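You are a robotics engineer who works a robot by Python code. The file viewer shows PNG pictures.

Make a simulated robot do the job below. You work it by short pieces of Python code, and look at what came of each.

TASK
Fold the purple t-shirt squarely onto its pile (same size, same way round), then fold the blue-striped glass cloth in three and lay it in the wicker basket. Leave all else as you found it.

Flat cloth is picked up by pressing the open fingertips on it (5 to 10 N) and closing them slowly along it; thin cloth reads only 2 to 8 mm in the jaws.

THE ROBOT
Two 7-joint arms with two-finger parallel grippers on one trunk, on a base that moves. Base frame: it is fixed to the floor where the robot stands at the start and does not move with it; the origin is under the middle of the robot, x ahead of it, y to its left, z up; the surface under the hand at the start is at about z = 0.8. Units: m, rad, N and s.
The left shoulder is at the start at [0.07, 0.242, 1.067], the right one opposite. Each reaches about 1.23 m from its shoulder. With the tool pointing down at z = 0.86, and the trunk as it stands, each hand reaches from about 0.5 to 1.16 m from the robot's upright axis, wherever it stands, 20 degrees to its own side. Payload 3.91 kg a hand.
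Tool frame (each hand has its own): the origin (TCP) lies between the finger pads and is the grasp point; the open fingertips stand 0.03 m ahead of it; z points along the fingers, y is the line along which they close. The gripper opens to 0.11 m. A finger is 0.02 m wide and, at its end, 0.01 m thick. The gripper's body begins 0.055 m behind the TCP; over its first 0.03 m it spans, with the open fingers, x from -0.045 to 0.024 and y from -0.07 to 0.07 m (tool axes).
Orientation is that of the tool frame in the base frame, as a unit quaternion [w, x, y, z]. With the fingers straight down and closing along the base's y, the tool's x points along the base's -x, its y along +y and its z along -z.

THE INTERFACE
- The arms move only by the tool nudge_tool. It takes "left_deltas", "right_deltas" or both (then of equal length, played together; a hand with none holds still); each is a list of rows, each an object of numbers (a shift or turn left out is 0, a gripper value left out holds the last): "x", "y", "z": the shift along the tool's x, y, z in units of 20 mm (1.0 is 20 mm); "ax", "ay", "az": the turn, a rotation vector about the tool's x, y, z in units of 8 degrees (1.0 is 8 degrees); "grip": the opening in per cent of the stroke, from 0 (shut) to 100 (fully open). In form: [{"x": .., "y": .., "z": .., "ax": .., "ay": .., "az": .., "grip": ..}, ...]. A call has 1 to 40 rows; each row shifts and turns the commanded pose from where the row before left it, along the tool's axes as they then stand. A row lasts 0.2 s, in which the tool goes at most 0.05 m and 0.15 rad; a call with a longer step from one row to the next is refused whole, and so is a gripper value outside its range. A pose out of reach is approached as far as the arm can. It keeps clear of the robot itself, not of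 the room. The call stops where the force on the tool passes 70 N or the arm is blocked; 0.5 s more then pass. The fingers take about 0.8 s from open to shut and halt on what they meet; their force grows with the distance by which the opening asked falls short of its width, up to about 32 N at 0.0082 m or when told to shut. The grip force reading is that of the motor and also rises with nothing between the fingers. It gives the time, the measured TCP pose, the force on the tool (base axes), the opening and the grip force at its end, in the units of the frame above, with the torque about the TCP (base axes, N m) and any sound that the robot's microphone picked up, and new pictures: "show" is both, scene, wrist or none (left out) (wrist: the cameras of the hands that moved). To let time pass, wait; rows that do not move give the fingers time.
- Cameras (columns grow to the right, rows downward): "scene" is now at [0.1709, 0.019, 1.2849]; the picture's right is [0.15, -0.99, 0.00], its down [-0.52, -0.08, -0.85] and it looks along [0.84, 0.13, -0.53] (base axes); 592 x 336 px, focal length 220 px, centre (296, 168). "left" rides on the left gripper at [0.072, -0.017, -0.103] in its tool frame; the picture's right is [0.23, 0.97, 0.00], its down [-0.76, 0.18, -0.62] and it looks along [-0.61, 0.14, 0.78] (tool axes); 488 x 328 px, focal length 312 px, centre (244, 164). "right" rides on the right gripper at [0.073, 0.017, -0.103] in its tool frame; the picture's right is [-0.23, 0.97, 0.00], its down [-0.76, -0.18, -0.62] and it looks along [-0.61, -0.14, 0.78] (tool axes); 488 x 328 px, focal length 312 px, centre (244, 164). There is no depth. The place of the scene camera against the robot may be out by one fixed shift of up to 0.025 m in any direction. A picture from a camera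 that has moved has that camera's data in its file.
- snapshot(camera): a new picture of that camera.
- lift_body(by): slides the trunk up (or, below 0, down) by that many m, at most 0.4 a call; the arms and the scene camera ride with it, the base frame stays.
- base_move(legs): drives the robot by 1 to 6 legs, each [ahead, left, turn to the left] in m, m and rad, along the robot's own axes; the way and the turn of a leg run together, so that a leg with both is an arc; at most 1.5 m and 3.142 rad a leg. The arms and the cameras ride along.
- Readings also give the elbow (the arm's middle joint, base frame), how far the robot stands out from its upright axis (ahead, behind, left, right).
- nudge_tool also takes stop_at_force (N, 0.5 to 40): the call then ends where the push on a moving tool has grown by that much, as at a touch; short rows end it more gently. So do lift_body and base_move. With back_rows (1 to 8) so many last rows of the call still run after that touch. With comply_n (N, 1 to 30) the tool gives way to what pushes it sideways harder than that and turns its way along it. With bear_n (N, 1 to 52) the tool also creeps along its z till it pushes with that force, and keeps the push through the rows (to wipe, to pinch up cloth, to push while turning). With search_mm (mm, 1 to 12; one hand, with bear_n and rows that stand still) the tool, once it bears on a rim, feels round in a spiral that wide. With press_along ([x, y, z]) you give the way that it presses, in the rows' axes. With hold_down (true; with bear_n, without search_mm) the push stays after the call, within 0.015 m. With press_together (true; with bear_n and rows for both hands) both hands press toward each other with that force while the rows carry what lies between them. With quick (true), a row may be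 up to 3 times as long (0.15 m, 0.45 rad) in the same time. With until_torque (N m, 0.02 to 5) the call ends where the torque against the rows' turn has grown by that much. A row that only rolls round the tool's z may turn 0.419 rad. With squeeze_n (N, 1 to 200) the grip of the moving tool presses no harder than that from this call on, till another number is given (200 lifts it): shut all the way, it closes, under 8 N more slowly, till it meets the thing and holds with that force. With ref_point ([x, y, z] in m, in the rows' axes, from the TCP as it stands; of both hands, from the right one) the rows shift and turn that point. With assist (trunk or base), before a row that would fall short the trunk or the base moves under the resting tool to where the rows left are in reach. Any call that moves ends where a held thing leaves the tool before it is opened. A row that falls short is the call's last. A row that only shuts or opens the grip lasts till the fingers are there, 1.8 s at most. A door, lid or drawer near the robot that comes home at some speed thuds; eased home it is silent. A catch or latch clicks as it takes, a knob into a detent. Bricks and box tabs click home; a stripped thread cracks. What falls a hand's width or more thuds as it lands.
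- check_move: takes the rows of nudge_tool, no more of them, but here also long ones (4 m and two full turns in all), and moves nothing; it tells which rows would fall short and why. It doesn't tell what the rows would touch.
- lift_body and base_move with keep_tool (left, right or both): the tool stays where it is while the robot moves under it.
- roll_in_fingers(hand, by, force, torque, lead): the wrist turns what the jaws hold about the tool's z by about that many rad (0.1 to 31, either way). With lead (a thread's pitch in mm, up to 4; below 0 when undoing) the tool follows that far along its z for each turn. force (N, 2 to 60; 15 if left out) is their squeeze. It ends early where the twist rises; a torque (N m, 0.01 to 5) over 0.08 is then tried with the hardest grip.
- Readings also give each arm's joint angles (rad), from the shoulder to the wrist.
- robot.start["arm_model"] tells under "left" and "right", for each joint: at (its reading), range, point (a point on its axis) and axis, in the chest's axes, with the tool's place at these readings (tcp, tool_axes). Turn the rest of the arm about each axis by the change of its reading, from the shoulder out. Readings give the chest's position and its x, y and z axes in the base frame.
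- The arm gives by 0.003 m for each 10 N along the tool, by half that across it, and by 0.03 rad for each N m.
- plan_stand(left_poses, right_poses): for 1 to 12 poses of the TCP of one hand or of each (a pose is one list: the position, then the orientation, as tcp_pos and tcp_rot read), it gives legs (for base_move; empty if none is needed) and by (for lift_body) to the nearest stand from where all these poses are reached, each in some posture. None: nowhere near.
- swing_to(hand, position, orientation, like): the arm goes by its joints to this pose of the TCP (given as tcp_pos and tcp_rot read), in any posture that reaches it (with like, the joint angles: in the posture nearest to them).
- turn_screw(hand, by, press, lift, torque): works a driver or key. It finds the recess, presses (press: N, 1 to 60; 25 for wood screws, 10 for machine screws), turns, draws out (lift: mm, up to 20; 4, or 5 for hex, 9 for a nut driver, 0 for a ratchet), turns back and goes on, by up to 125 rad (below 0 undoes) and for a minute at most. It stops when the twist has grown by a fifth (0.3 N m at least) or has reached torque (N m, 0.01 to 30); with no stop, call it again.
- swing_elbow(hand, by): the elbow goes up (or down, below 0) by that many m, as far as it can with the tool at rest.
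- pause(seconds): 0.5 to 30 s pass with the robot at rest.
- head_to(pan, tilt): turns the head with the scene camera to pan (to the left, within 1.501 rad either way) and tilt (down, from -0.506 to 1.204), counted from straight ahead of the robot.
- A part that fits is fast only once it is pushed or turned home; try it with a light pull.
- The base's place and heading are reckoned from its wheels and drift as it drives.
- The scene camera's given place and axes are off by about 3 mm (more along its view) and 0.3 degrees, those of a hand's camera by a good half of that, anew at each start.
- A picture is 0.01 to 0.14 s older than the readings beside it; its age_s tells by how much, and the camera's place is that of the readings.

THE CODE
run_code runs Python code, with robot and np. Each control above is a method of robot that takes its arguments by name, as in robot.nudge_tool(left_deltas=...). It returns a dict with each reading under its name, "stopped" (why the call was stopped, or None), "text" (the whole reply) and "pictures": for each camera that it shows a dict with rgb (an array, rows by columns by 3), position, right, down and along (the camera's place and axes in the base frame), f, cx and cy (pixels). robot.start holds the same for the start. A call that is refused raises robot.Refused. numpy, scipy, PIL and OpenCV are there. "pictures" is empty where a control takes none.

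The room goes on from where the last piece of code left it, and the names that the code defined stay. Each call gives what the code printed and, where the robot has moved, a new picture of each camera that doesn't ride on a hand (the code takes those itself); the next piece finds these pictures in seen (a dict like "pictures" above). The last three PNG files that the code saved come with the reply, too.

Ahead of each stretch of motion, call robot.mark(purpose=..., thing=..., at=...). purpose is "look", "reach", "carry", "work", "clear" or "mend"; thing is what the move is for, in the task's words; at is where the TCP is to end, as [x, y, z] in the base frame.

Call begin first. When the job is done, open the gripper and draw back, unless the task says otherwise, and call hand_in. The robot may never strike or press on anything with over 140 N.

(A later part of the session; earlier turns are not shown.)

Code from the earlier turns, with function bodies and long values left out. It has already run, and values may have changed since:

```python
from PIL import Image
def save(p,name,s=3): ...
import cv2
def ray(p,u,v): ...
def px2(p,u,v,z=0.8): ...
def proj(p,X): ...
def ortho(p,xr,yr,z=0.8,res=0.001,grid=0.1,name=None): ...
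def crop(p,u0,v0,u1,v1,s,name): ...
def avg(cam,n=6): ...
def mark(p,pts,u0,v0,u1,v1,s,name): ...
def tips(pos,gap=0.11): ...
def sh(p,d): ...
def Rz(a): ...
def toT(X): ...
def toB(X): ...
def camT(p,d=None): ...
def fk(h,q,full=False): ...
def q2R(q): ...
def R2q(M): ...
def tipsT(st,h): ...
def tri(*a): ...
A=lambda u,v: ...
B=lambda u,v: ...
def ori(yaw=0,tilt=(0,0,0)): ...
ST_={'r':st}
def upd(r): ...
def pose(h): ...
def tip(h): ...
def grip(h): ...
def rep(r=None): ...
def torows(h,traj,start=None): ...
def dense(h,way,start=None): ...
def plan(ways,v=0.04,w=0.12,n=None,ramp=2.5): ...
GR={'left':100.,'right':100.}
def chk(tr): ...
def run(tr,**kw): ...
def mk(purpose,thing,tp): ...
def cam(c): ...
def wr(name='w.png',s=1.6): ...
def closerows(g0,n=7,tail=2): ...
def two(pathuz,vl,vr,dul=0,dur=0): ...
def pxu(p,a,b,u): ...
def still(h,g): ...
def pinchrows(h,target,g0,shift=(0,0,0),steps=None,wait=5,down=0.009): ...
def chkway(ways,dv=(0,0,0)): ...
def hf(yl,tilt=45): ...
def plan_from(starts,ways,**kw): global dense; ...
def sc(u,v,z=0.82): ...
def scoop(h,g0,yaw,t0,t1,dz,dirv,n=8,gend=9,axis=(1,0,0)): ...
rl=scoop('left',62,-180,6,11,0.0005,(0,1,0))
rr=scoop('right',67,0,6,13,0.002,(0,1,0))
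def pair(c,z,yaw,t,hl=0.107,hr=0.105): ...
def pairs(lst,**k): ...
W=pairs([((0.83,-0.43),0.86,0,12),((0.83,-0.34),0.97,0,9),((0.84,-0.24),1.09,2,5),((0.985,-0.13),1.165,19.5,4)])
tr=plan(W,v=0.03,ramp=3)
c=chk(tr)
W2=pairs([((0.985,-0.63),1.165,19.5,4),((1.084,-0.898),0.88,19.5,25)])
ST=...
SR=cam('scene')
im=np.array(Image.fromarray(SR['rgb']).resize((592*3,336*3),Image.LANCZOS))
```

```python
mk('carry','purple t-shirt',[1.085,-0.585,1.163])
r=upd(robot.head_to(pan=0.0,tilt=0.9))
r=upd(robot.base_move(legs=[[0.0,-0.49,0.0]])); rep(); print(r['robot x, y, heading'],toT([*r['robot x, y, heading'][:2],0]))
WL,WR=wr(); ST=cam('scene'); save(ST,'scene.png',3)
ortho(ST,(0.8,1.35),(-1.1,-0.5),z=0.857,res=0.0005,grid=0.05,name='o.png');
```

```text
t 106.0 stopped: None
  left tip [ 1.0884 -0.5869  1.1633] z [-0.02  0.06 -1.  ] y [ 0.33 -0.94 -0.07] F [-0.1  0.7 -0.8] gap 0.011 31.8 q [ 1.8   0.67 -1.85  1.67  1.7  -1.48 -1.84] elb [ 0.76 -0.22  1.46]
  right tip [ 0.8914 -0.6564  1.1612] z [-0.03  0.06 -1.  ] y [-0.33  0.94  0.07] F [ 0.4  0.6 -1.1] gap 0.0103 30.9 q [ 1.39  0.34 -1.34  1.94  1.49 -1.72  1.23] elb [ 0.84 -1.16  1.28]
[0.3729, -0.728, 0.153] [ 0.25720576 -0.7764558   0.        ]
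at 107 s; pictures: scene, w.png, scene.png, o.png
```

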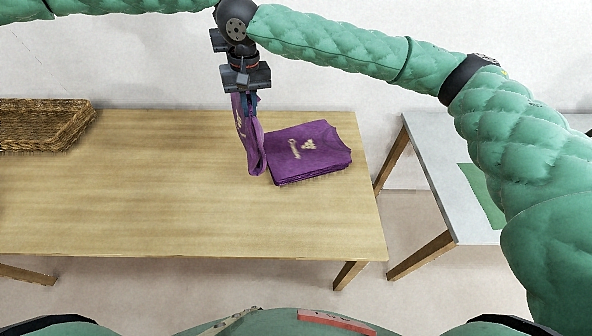

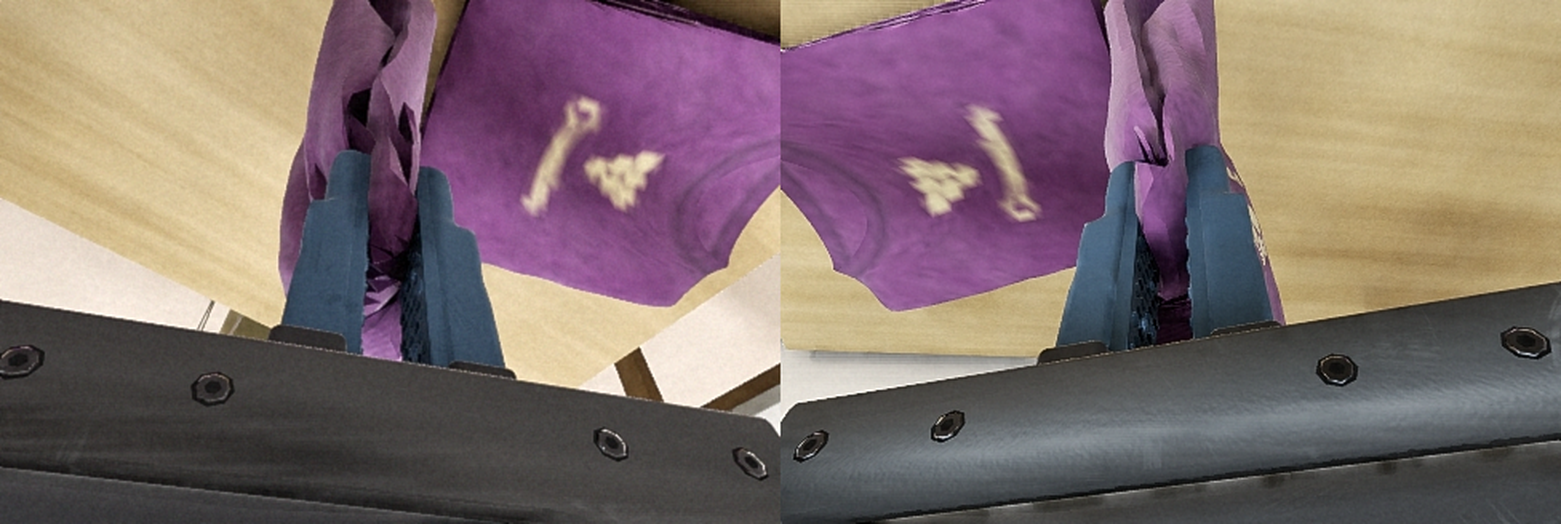

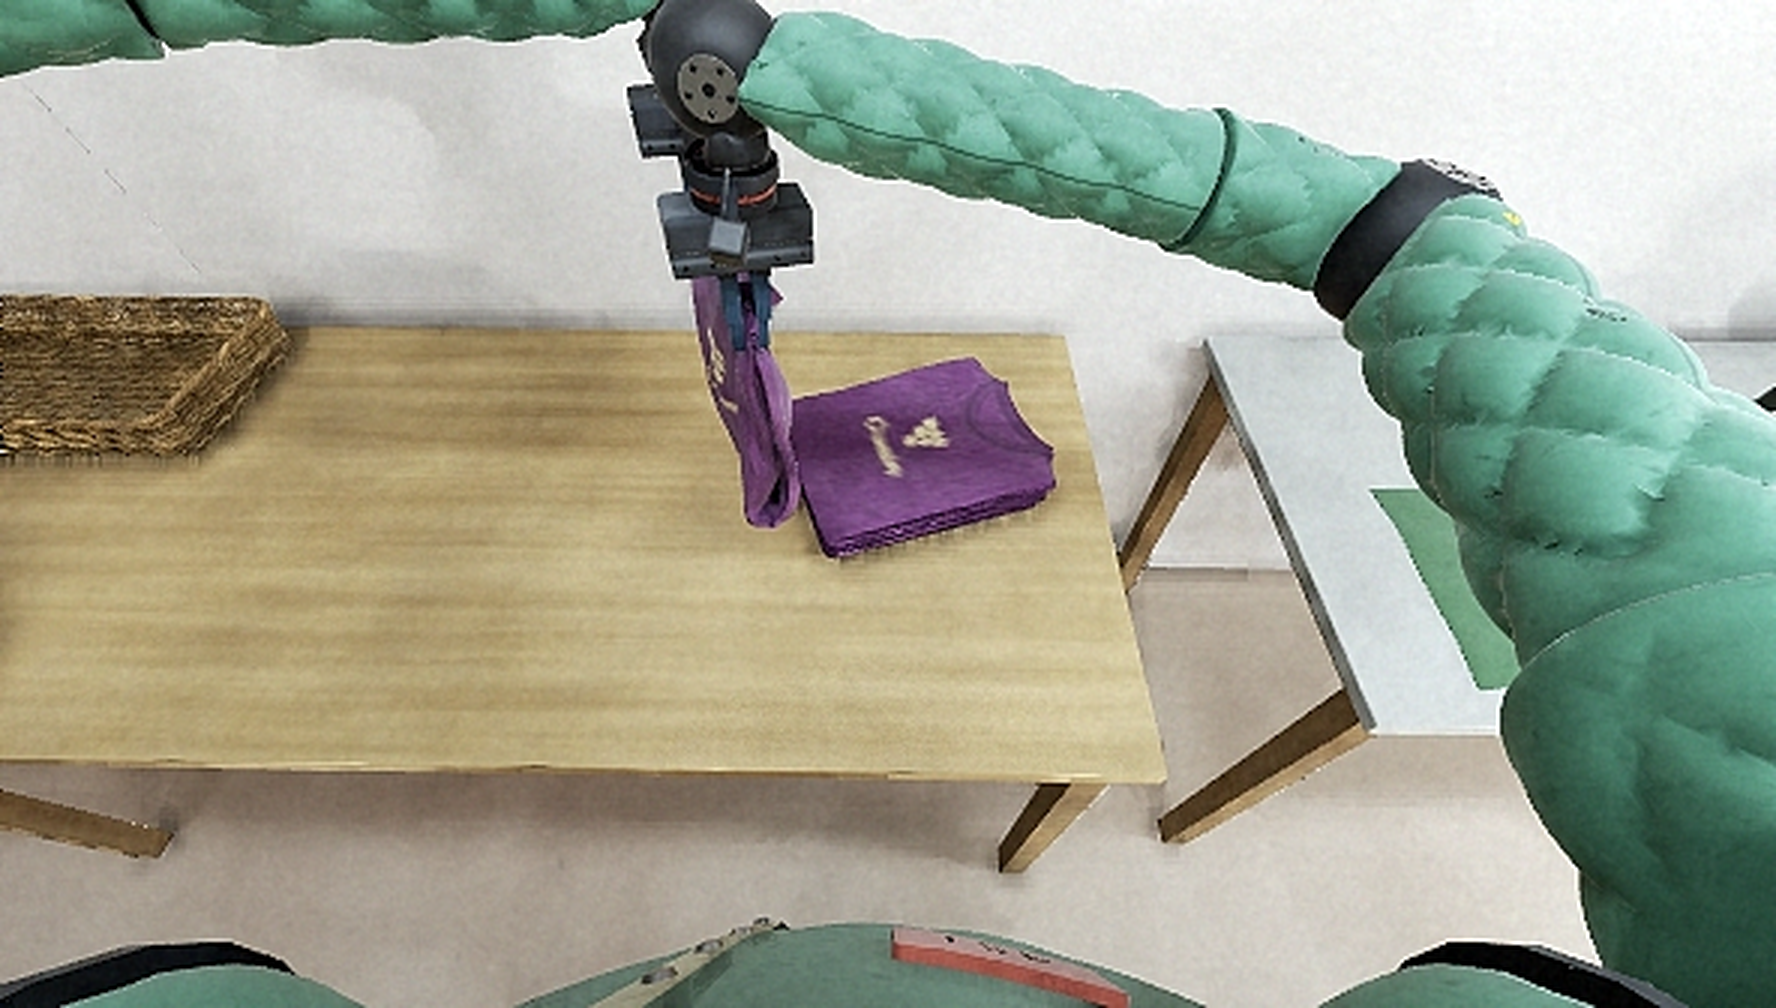

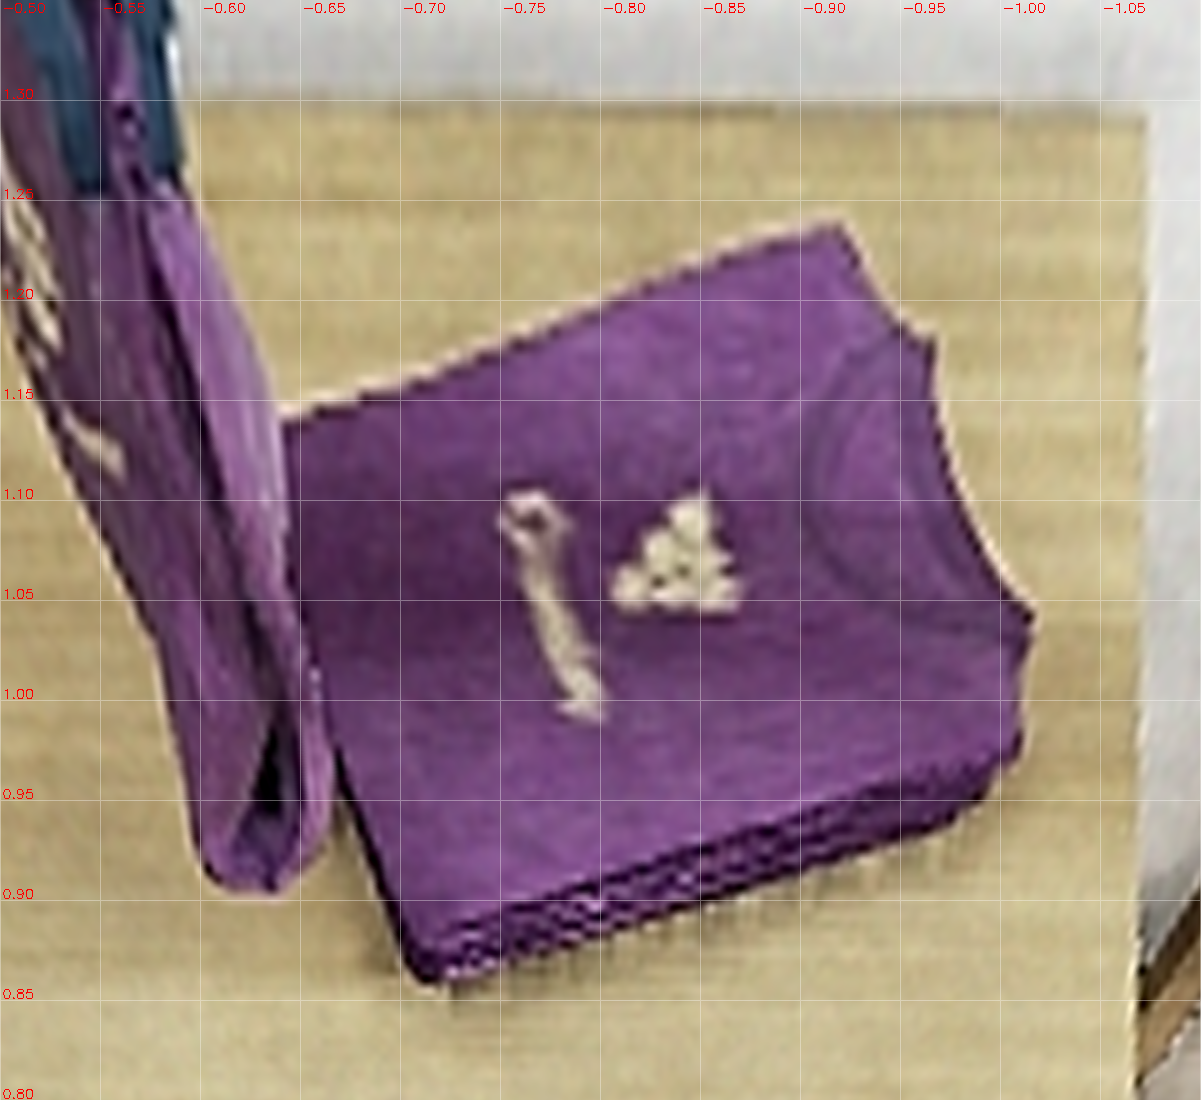

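```python
print('near collar',px2(WL,672/1.6,307/1.6,0.857).round(3),'far collar',px2(WR,888/1.6-488,311/1.6,0.857).round(3))
print('near neck',tri((WL,727/1.6,267/1.6),sc(1.043,-1.016,0.857)),'far neck',tri((WR,833/1.6-488,270/1.6),sc(1.18,-0.967,0.857)))
print('fold edge',px2(WL,468/1.6,2/1.6,0.85).round(3),px2(WL,422/1.6,140/1.6,0.85).round(3),px2(WR,1097/1.6-488,2/1.6,0.85).round(3))
print('packet bottom near',pxu(ST,768/3,528/3,0.87).round(3))
PA=18.2; dP=np.array([np.sin(np.radians(PA)),-np.cos(np.radians(PA))]); c0=np.array([1.005,-0.662])
lay=[(0.003,0.28,4),(0.025,0.25,6),(0.10,0.185,14),(0.18,0.105,24),(0.24,0.05,32),(0.262,0.027,35)]
out=[(0.30,0.034,33),(0.335,0.07,18)]
def layW(l): return pairs([(c0+dP*s,0.857+h,PA,t) for s,h,t in l])
for dv in [(0,0,0),(0,-0.08,0),(0.03,-0.1,0),(0,0,-0.12)]:
    print(dv,chkway(layW(lay+out),dv))
```

```text
near collar [ 0.988 -1.01   0.857] far collar [ 1.24  -0.922  0.857]
near neck (array([ 1.055, -1.021,  0.844]), np.float64(0.0007)) far neck (array([ 1.189, -0.969,  0.85 ]), np.float64(0.0004))
fold edge [ 1.106 -0.625  0.85 ] [ 0.99  -0.662  0.85 ] [ 0.9   -0.695  0.85 ]
packet bottom near [ 0.87  -0.641  0.903]
(0, 0, 0) left hand would fall short: row 6, 7, 8 (row 6: joint 2 at its end (1 is at the shoulder); short by 0.017 m and 0.035 rad; the last pose is in reach with the trunk moved by -0.35 m; with assist the robot looks for a place from which the rows are in reach)
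(0, -0.08, 0) every row is in reach
(0.03, -0.1, 0) every row is in reach
(0, 0, -0.12) left hand would fall short: row 7 (row 7: joint 2 at its end (1 is at the shoulder); short by 0.014 m and 0.017 rad; the last pose is in reach with the trunk moved by -0.2 m; with assist the robot looks for a place from which the rows are in reach)
at 107 s; pictures: scene
```

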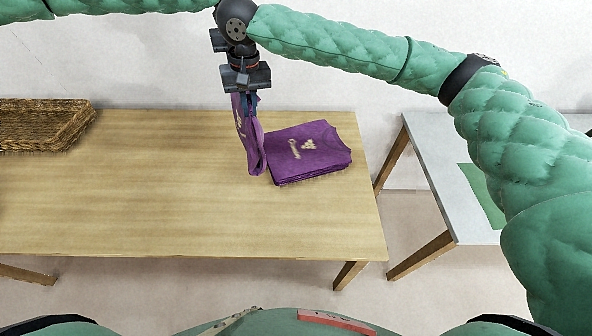

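```python
mk('carry','purple t-shirt',[1.188,-0.877,0.884])
r=upd(robot.base_move(legs=[[0.0,-0.1,0.0]],keep_tool='both')); rep()
WL,WR=wr(); ST=cam('scene')
ortho(ST,(0.8,1.35),(-1.1,-0.5),z=0.857,res=0.0005,grid=0.05,name='o.png');
```

```text
t 110.2 stopped: None
  left tip [ 1.0875 -0.5861  1.1629] z [-0.02  0.07 -1.  ] y [ 0.34 -0.94 -0.07] F [-0.2  0.1 -1. ] gap 0.011 32.0 q [ 1.81  0.81 -1.86  1.68  1.68 -1.5  -1.96] elb [ 0.72 -0.26  1.45]
  right tip [ 0.8909 -0.6565  1.1608] z [-0.03  0.07 -1.  ] y [-0.34  0.94  0.07] F [ 0.1 -0.2 -0.8] gap 0.0103 30.8 q [ 1.4   0.16 -1.35  1.79  1.46 -1.72  1.26] elb [ 0.86 -1.17  1.28]
at 110 s; pictures: scene, w.png, o.png
```

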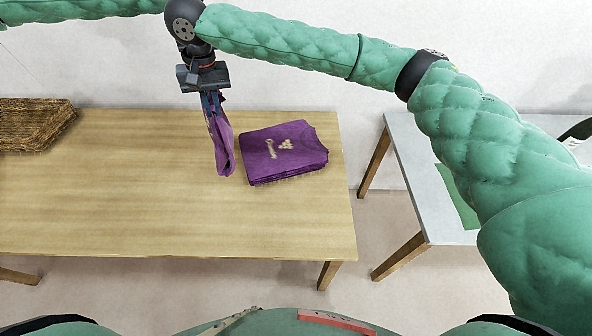

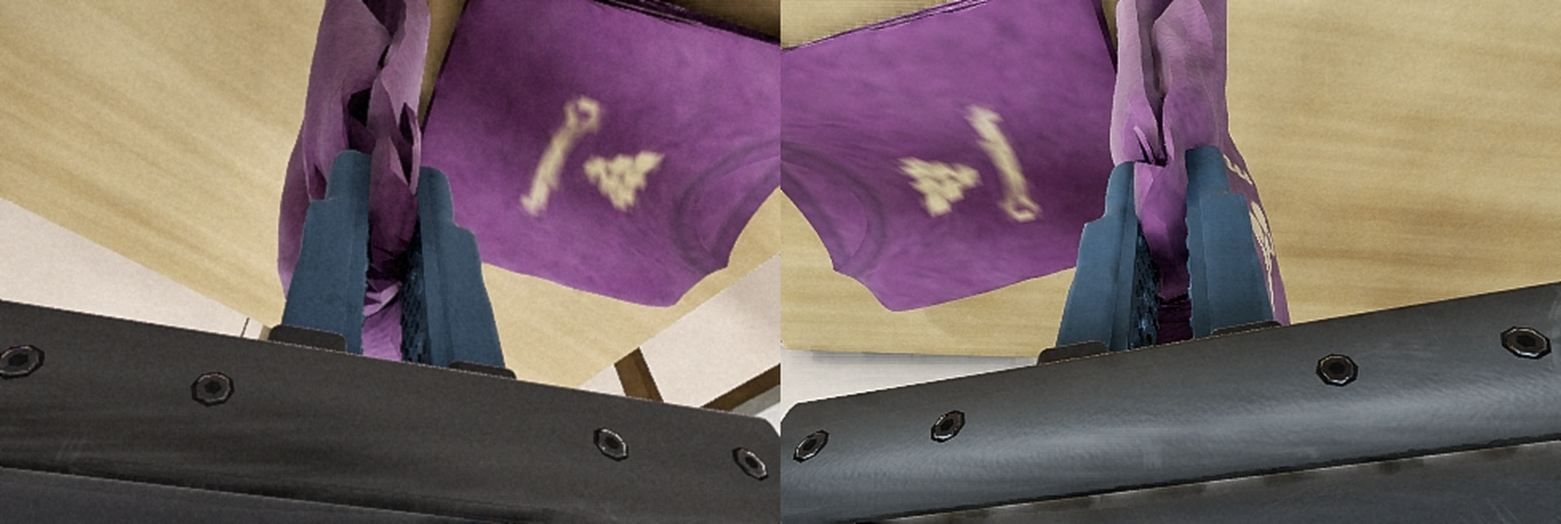

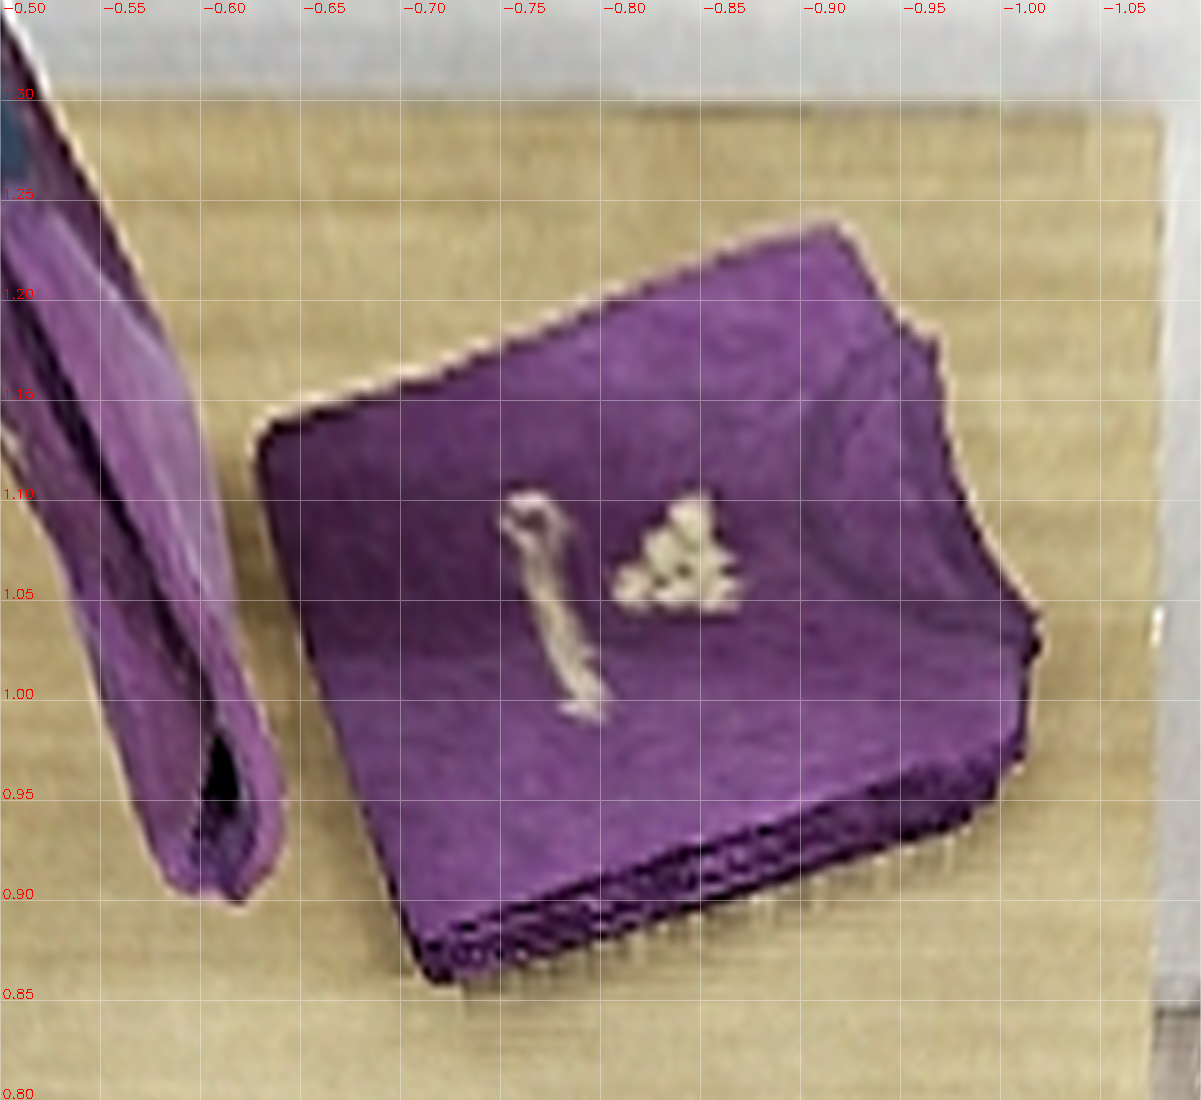

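```python
PA=18.3; dP=np.array([np.sin(np.radians(PA)),-np.cos(np.radians(PA))]); c0=np.array([1.008,-0.665])
lay=[(0.010,0.285,4),(0.034,0.252,6),(0.105,0.183,14),(0.182,0.106,24),(0.238,0.052,32),(0.258,0.03,35)]
tr=plan(layW(lay),v=0.022,ramp=3)
c=chk(tr); print(len(tr['left']),c)
if 'every' in c:
    r=run(tr)
    WL,WR=wr(); ST=cam('scene'); crop(ST,220,90,380,210,9,'c.png')
    ortho(ST,(0.8,1.35),(-1.1,-0.5),z=0.875,res=0.0005,grid=0.05,name='o.png');
```

```text
23 every row is in reach
t 116.1 stopped: None
  left tip [ 1.191  -0.8787  0.8871] z [-0.18  0.55 -0.82] y [ 0.26 -0.78 -0.57] F [-0.6  0.1 -0.4] gap 0.0106 31.9 q [ 1.42 -0.09 -2.06  0.69  1.57 -1.69 -2.02] elb [ 0.86 -0.71  1.27]
  right tip [ 0.9896 -0.9433  0.8869] z [-0.18  0.55 -0.82] y [-0.26  0.78  0.58] F [ 0.4 -0.2 -0.1] gap 0.0099 30.0 q [ 0.93  0.7  -1.23  1.68  1.61 -1.2   0.48] elb [ 0.69 -1.44  1.12]
  > left joints allow a turn about the tool's z of: [0.873, -5.061]
  > right joints allow a turn about the tool's z of: [2.443, -3.316]
at 117 s; pictures: scene, w.png, c.png, o.png
```

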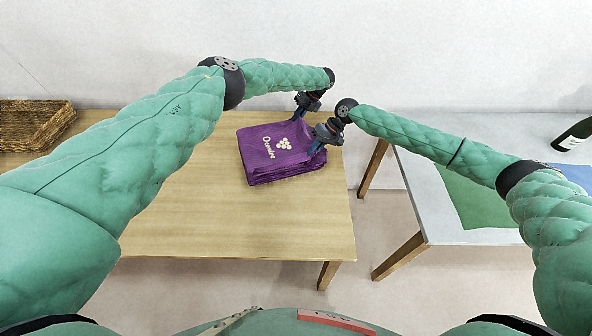

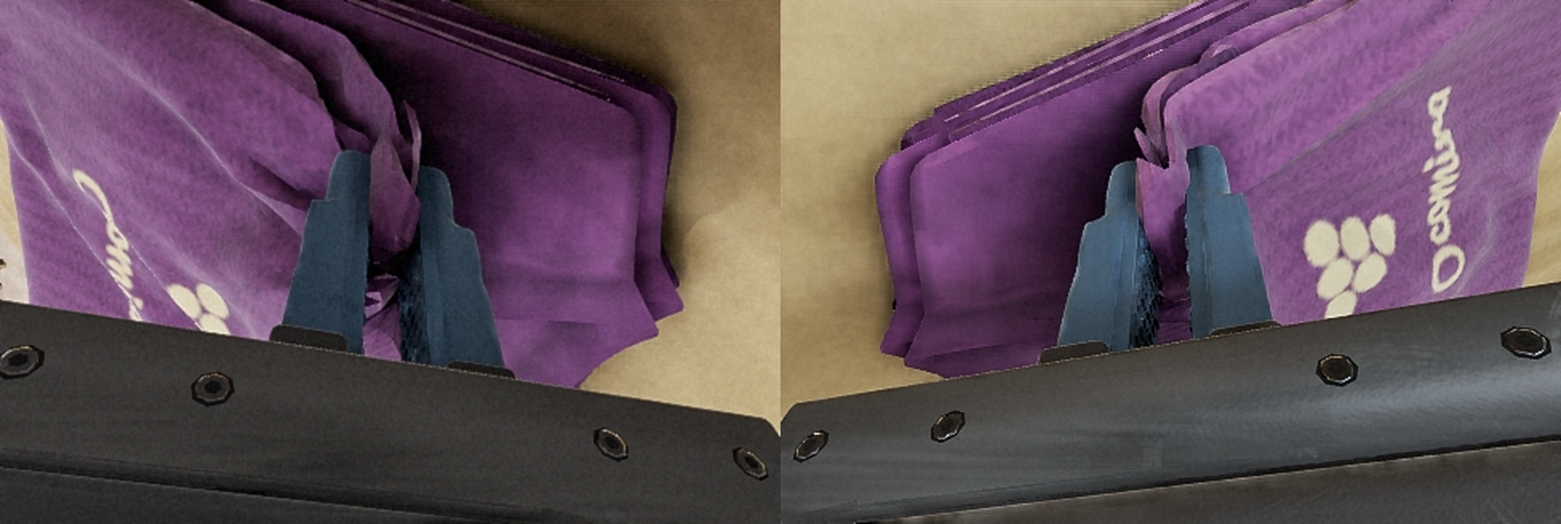

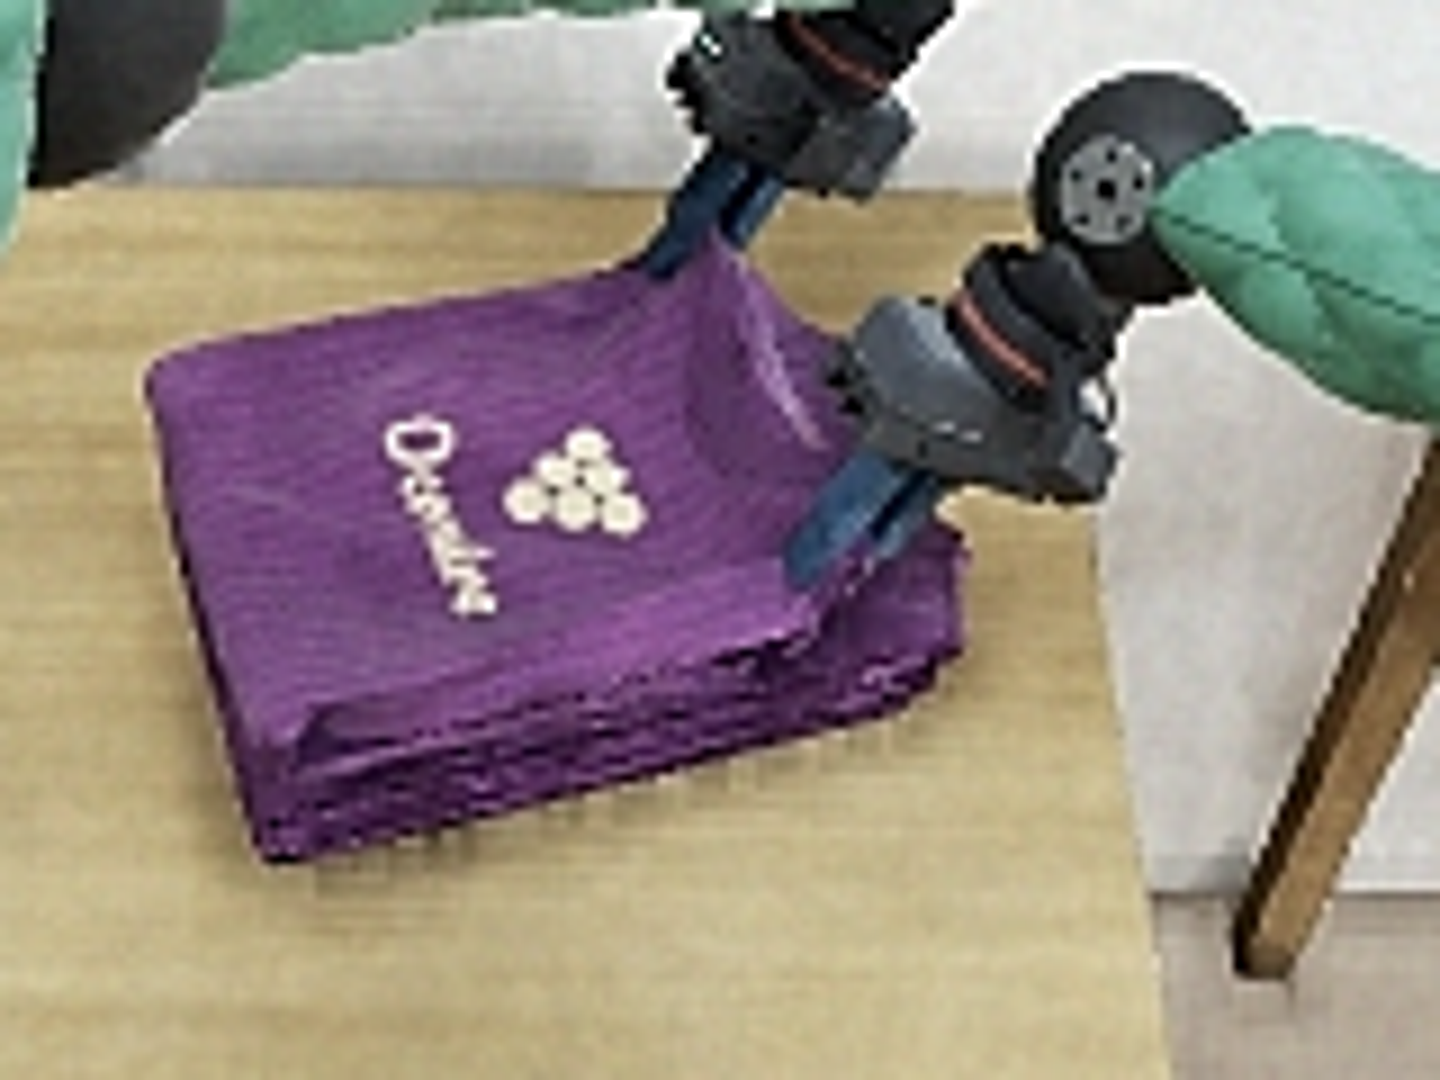

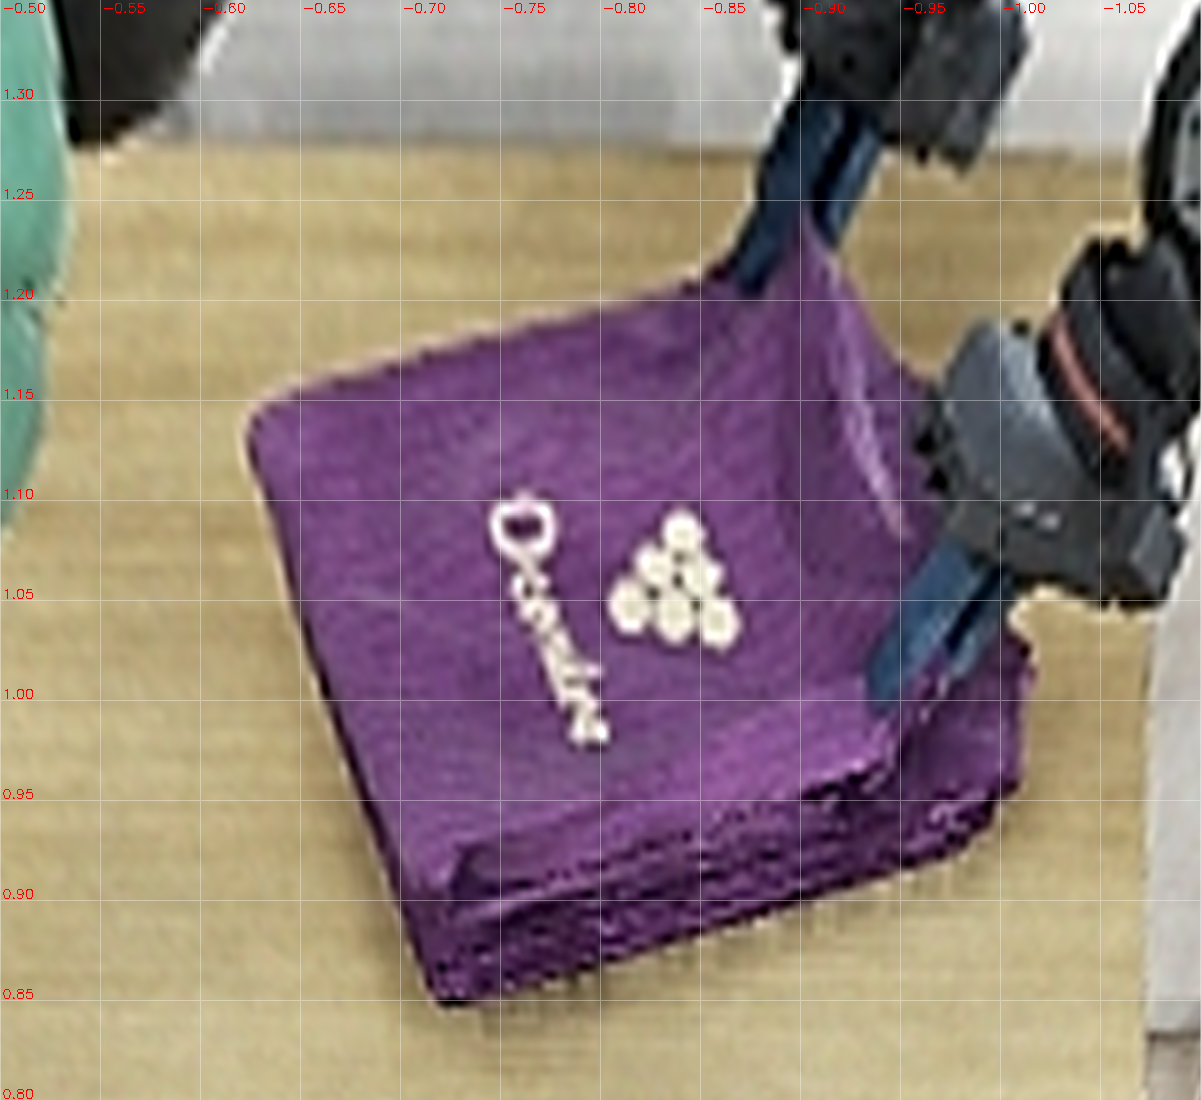

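```python
GR.update(left=26,right=26)
W=layW([(0.275,0.028,35),(0.315,0.031,31),(0.35,0.05,22),(0.35,0.12,8)])
for h in W: W[h]=[(p,M,g) for (p,M,_),g in zip(W[h],(42,45,45,45))]
tr=plan(W,v=0.017,ramp=2)
for h in tr: tr[h]=[still(h,26)]+tr[h]
c=chk(tr); print(len(tr['left']),c)
if 'every' in c:
    mk('clear','purple t-shirt',W['left'][-1][0])
    r=run(tr)
    WL,WR=wr(); ST=cam('scene'); crop(ST,220,90,380,210,9,'c.png')
    ortho(ST,(0.8,1.35),(-1.1,-0.5),z=0.875,res=0.0005,grid=0.05,name='o.png');
```

```text
13 every row is in reach
t 120.1 stopped: None
  left tip [ 1.219  -0.9641  0.9771] z [-0.04  0.13 -0.99] y [ 0.3  -0.94 -0.14] F [ 0.   0.3 -0.2] gap 0.0498 0.1 q [ 1.53  0.03 -1.88  0.9   1.68 -1.42 -1.97] elb [ 0.87 -0.65  1.34]
  right tip [ 1.0181 -1.0303  0.9772] z [-0.05  0.14 -0.99] y [-0.31  0.94  0.15] F [ 0.2 -0.2 -0.3] gap 0.049 0.1 q [ 1.16  0.75 -1.33  1.8   1.37 -1.49  0.69] elb [ 0.72 -1.46  1.21]
  > left joints allow a turn about the tool's z of: [0.873, -5.061]
  > right joints allow a turn about the tool's z of: [2.443, -3.665]
at 120 s; pictures: scene, w.png, c.png, o.png
```

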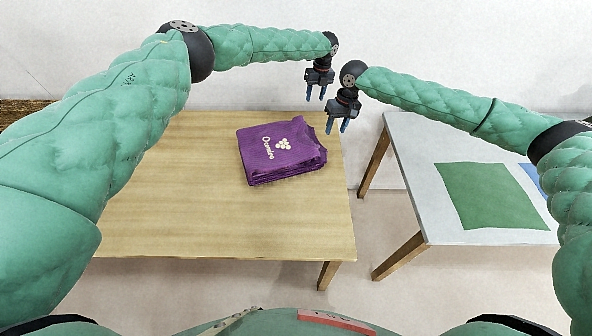

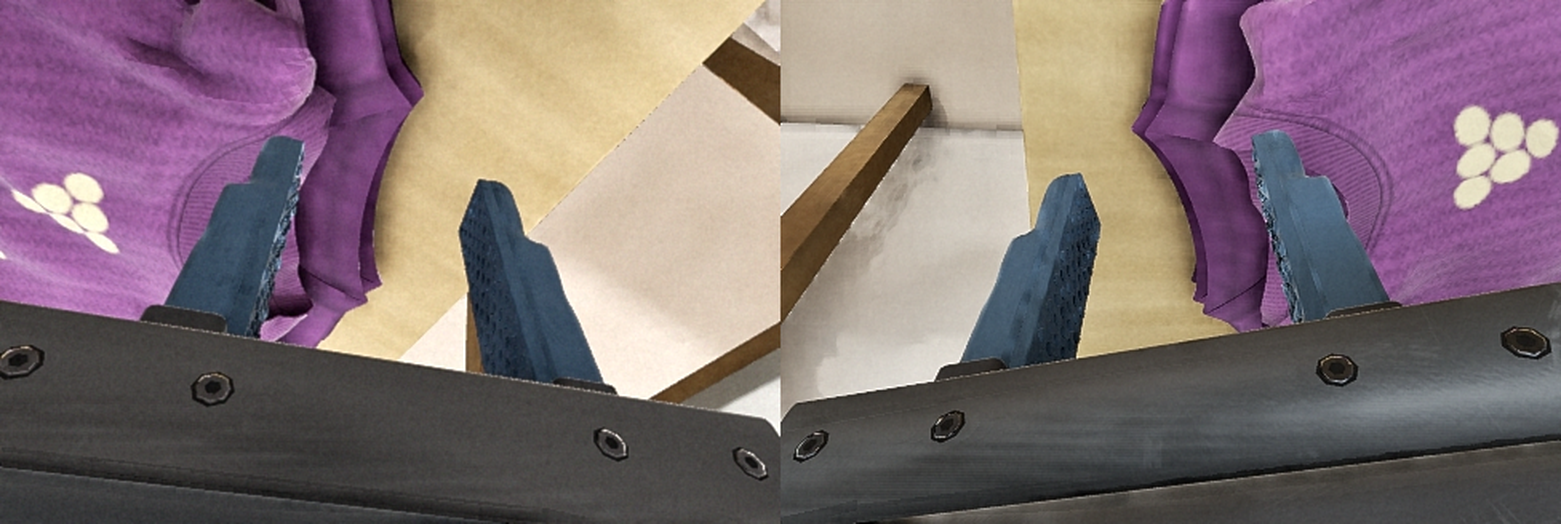

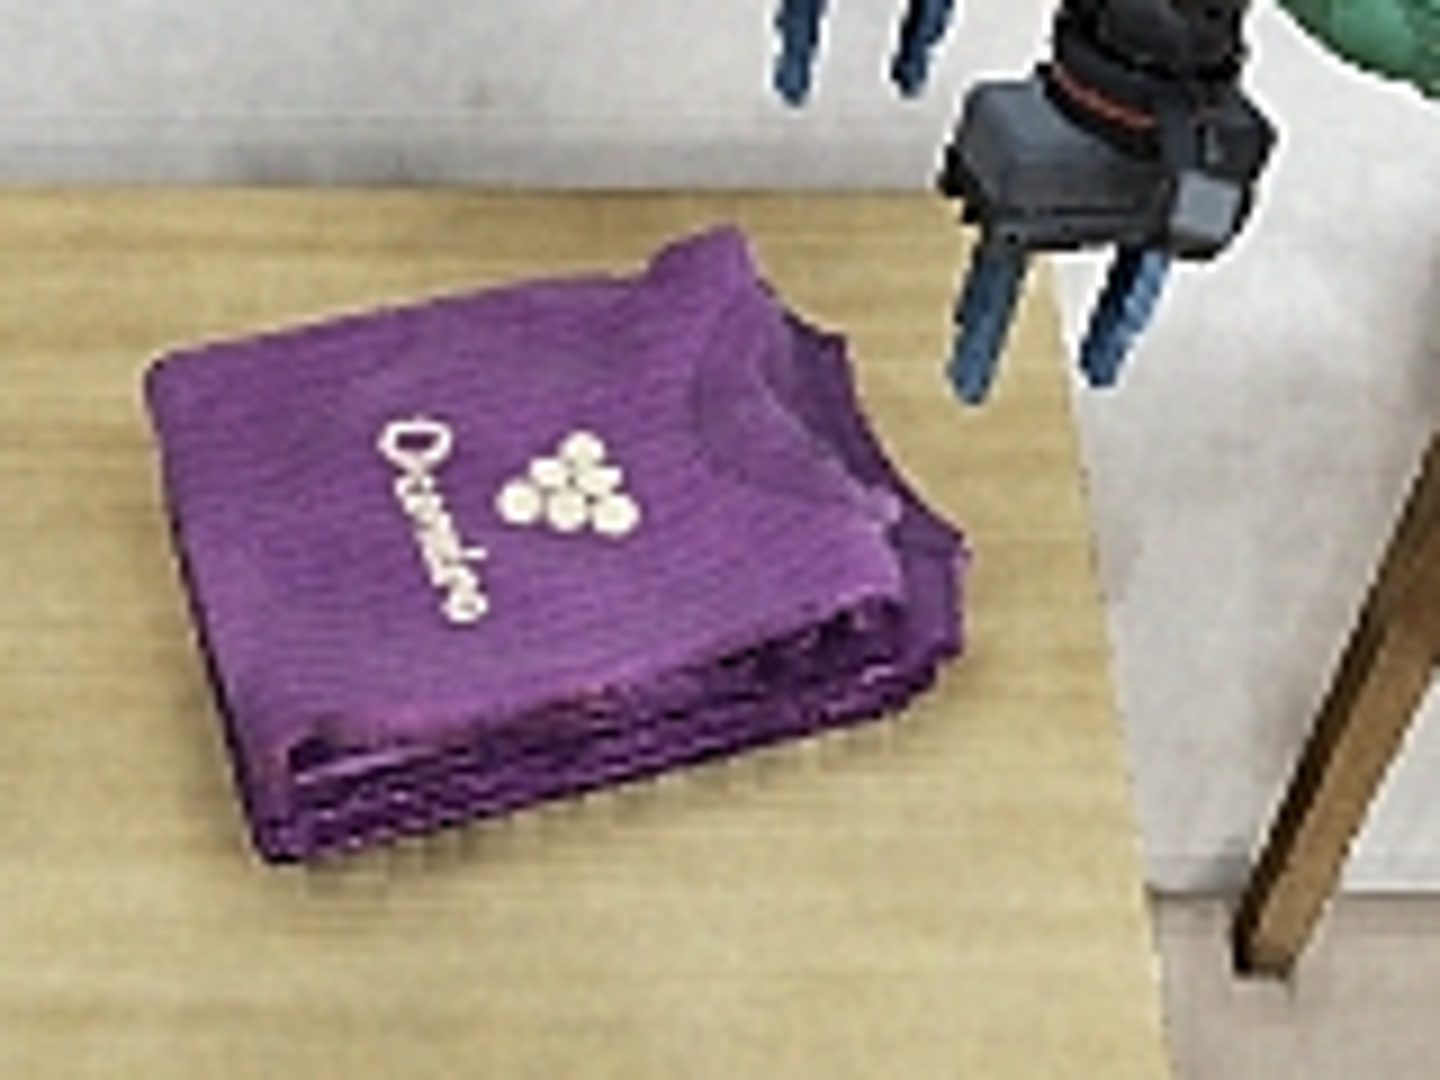

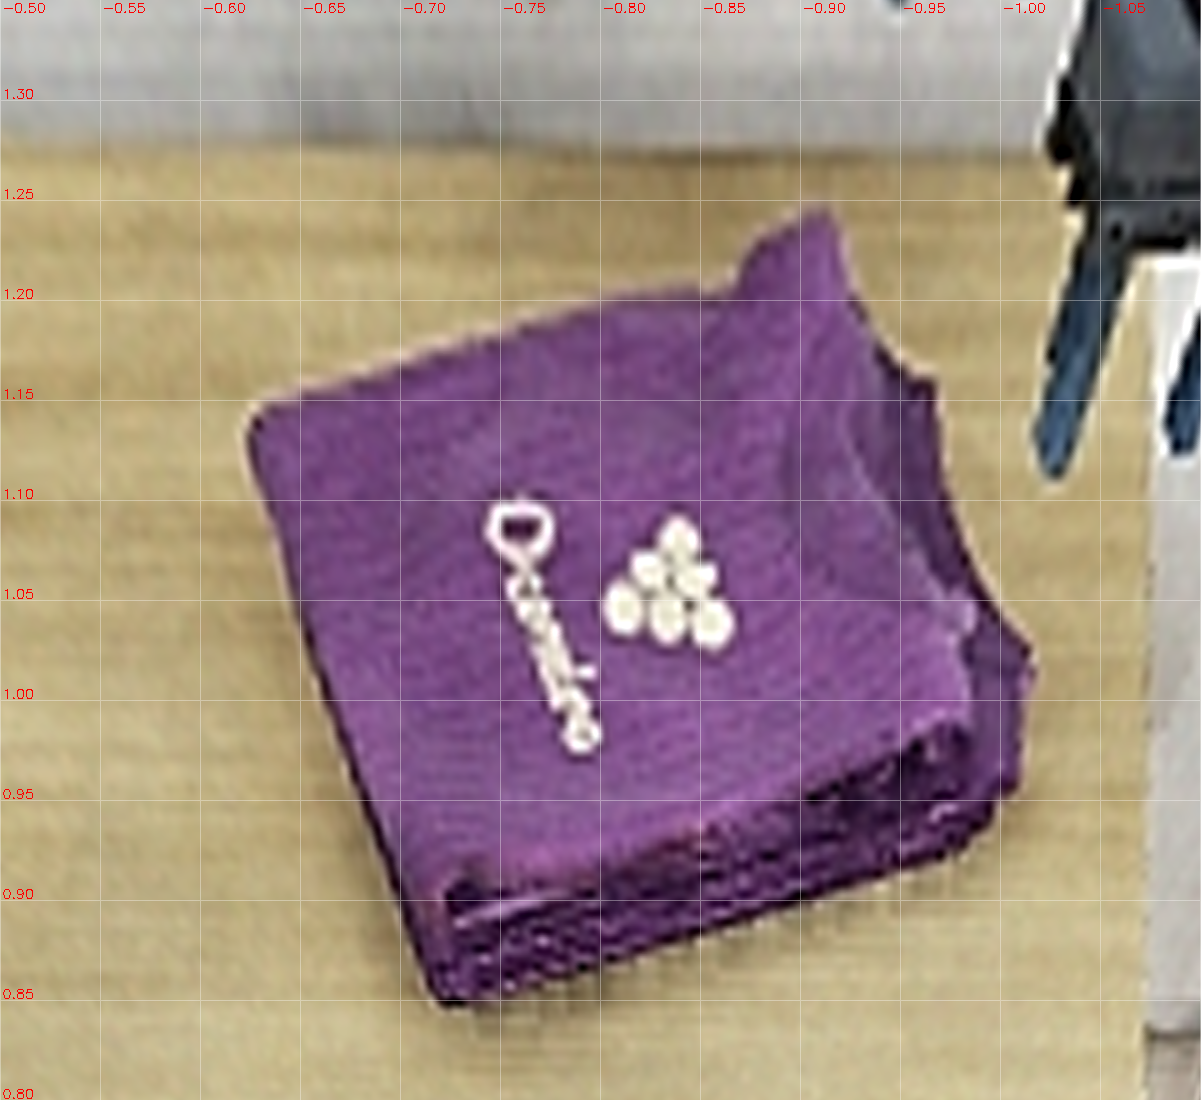

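```python
C=lambda a,b:(ST,220+a/9,90+b/9)
Lp=lambda a,b:(WL,a/1.6,b/1.6)
Rp=lambda a,b:(WR,a/1.6-488,b/1.6)
def sn(X): 
    d=X[:2]-c0; return np.array([d@dP,d@np.array([-dP[1],dP[0]]),X[2]]).round(3)
for k,a in {'near neck':(C(895,512),Rp(1213,140),Lp(308,315)),'near shoulder':(C(902,598),Rp(1240,25)),'far shoulder':(C(738,228),Lp(314,62)),
 'logo near':(C(616,514),Rp(1472,124),Lp(103,243)),'logo far':(C(584,450),Rp(1472,192),Lp(84,187)),'logo tip':(C(518,505),Rp(1540,137)),
 'pile near neck':(C(970,548),Rp(1147,135),Lp(366,297)),'pile far neck':(C(843,337),Lp(410,107),Rp(1207,302))}.items():
    X,e=tri(*a); print(k,X,e,sn(X))
crop(WL,60,0,300,230,5,'wl.png'); crop(WR,200,0,488,220,5,'wr.png')
```

```text
near neck [ 1.046 -0.988  0.871] 0.0039 [ 0.319 -0.065  0.871]
near shoulder [ 0.993 -0.986  0.869] 0.0002 [ 0.3   -0.115  0.869]
far shoulder [ 1.208 -0.918  0.903] 0.0035 [0.303 0.11  0.903]
logo near [ 1.031 -0.856  0.884] 0.0016 [ 0.189 -0.038  0.884]
logo far [ 1.069 -0.84   0.887] 0.0018 [0.185 0.003 0.887]
logo tip [ 1.037 -0.812  0.883] 0.0001 [ 0.149 -0.019  0.883]
pile near neck [ 1.056 -1.022  0.838] 0.0041 [ 0.354 -0.067  0.838]
pile far neck [ 1.192 -0.97   0.84 ] 0.0045 [0.347 0.079 0.84 ]
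at 120 s; pictures: wl.png, wr.png
```

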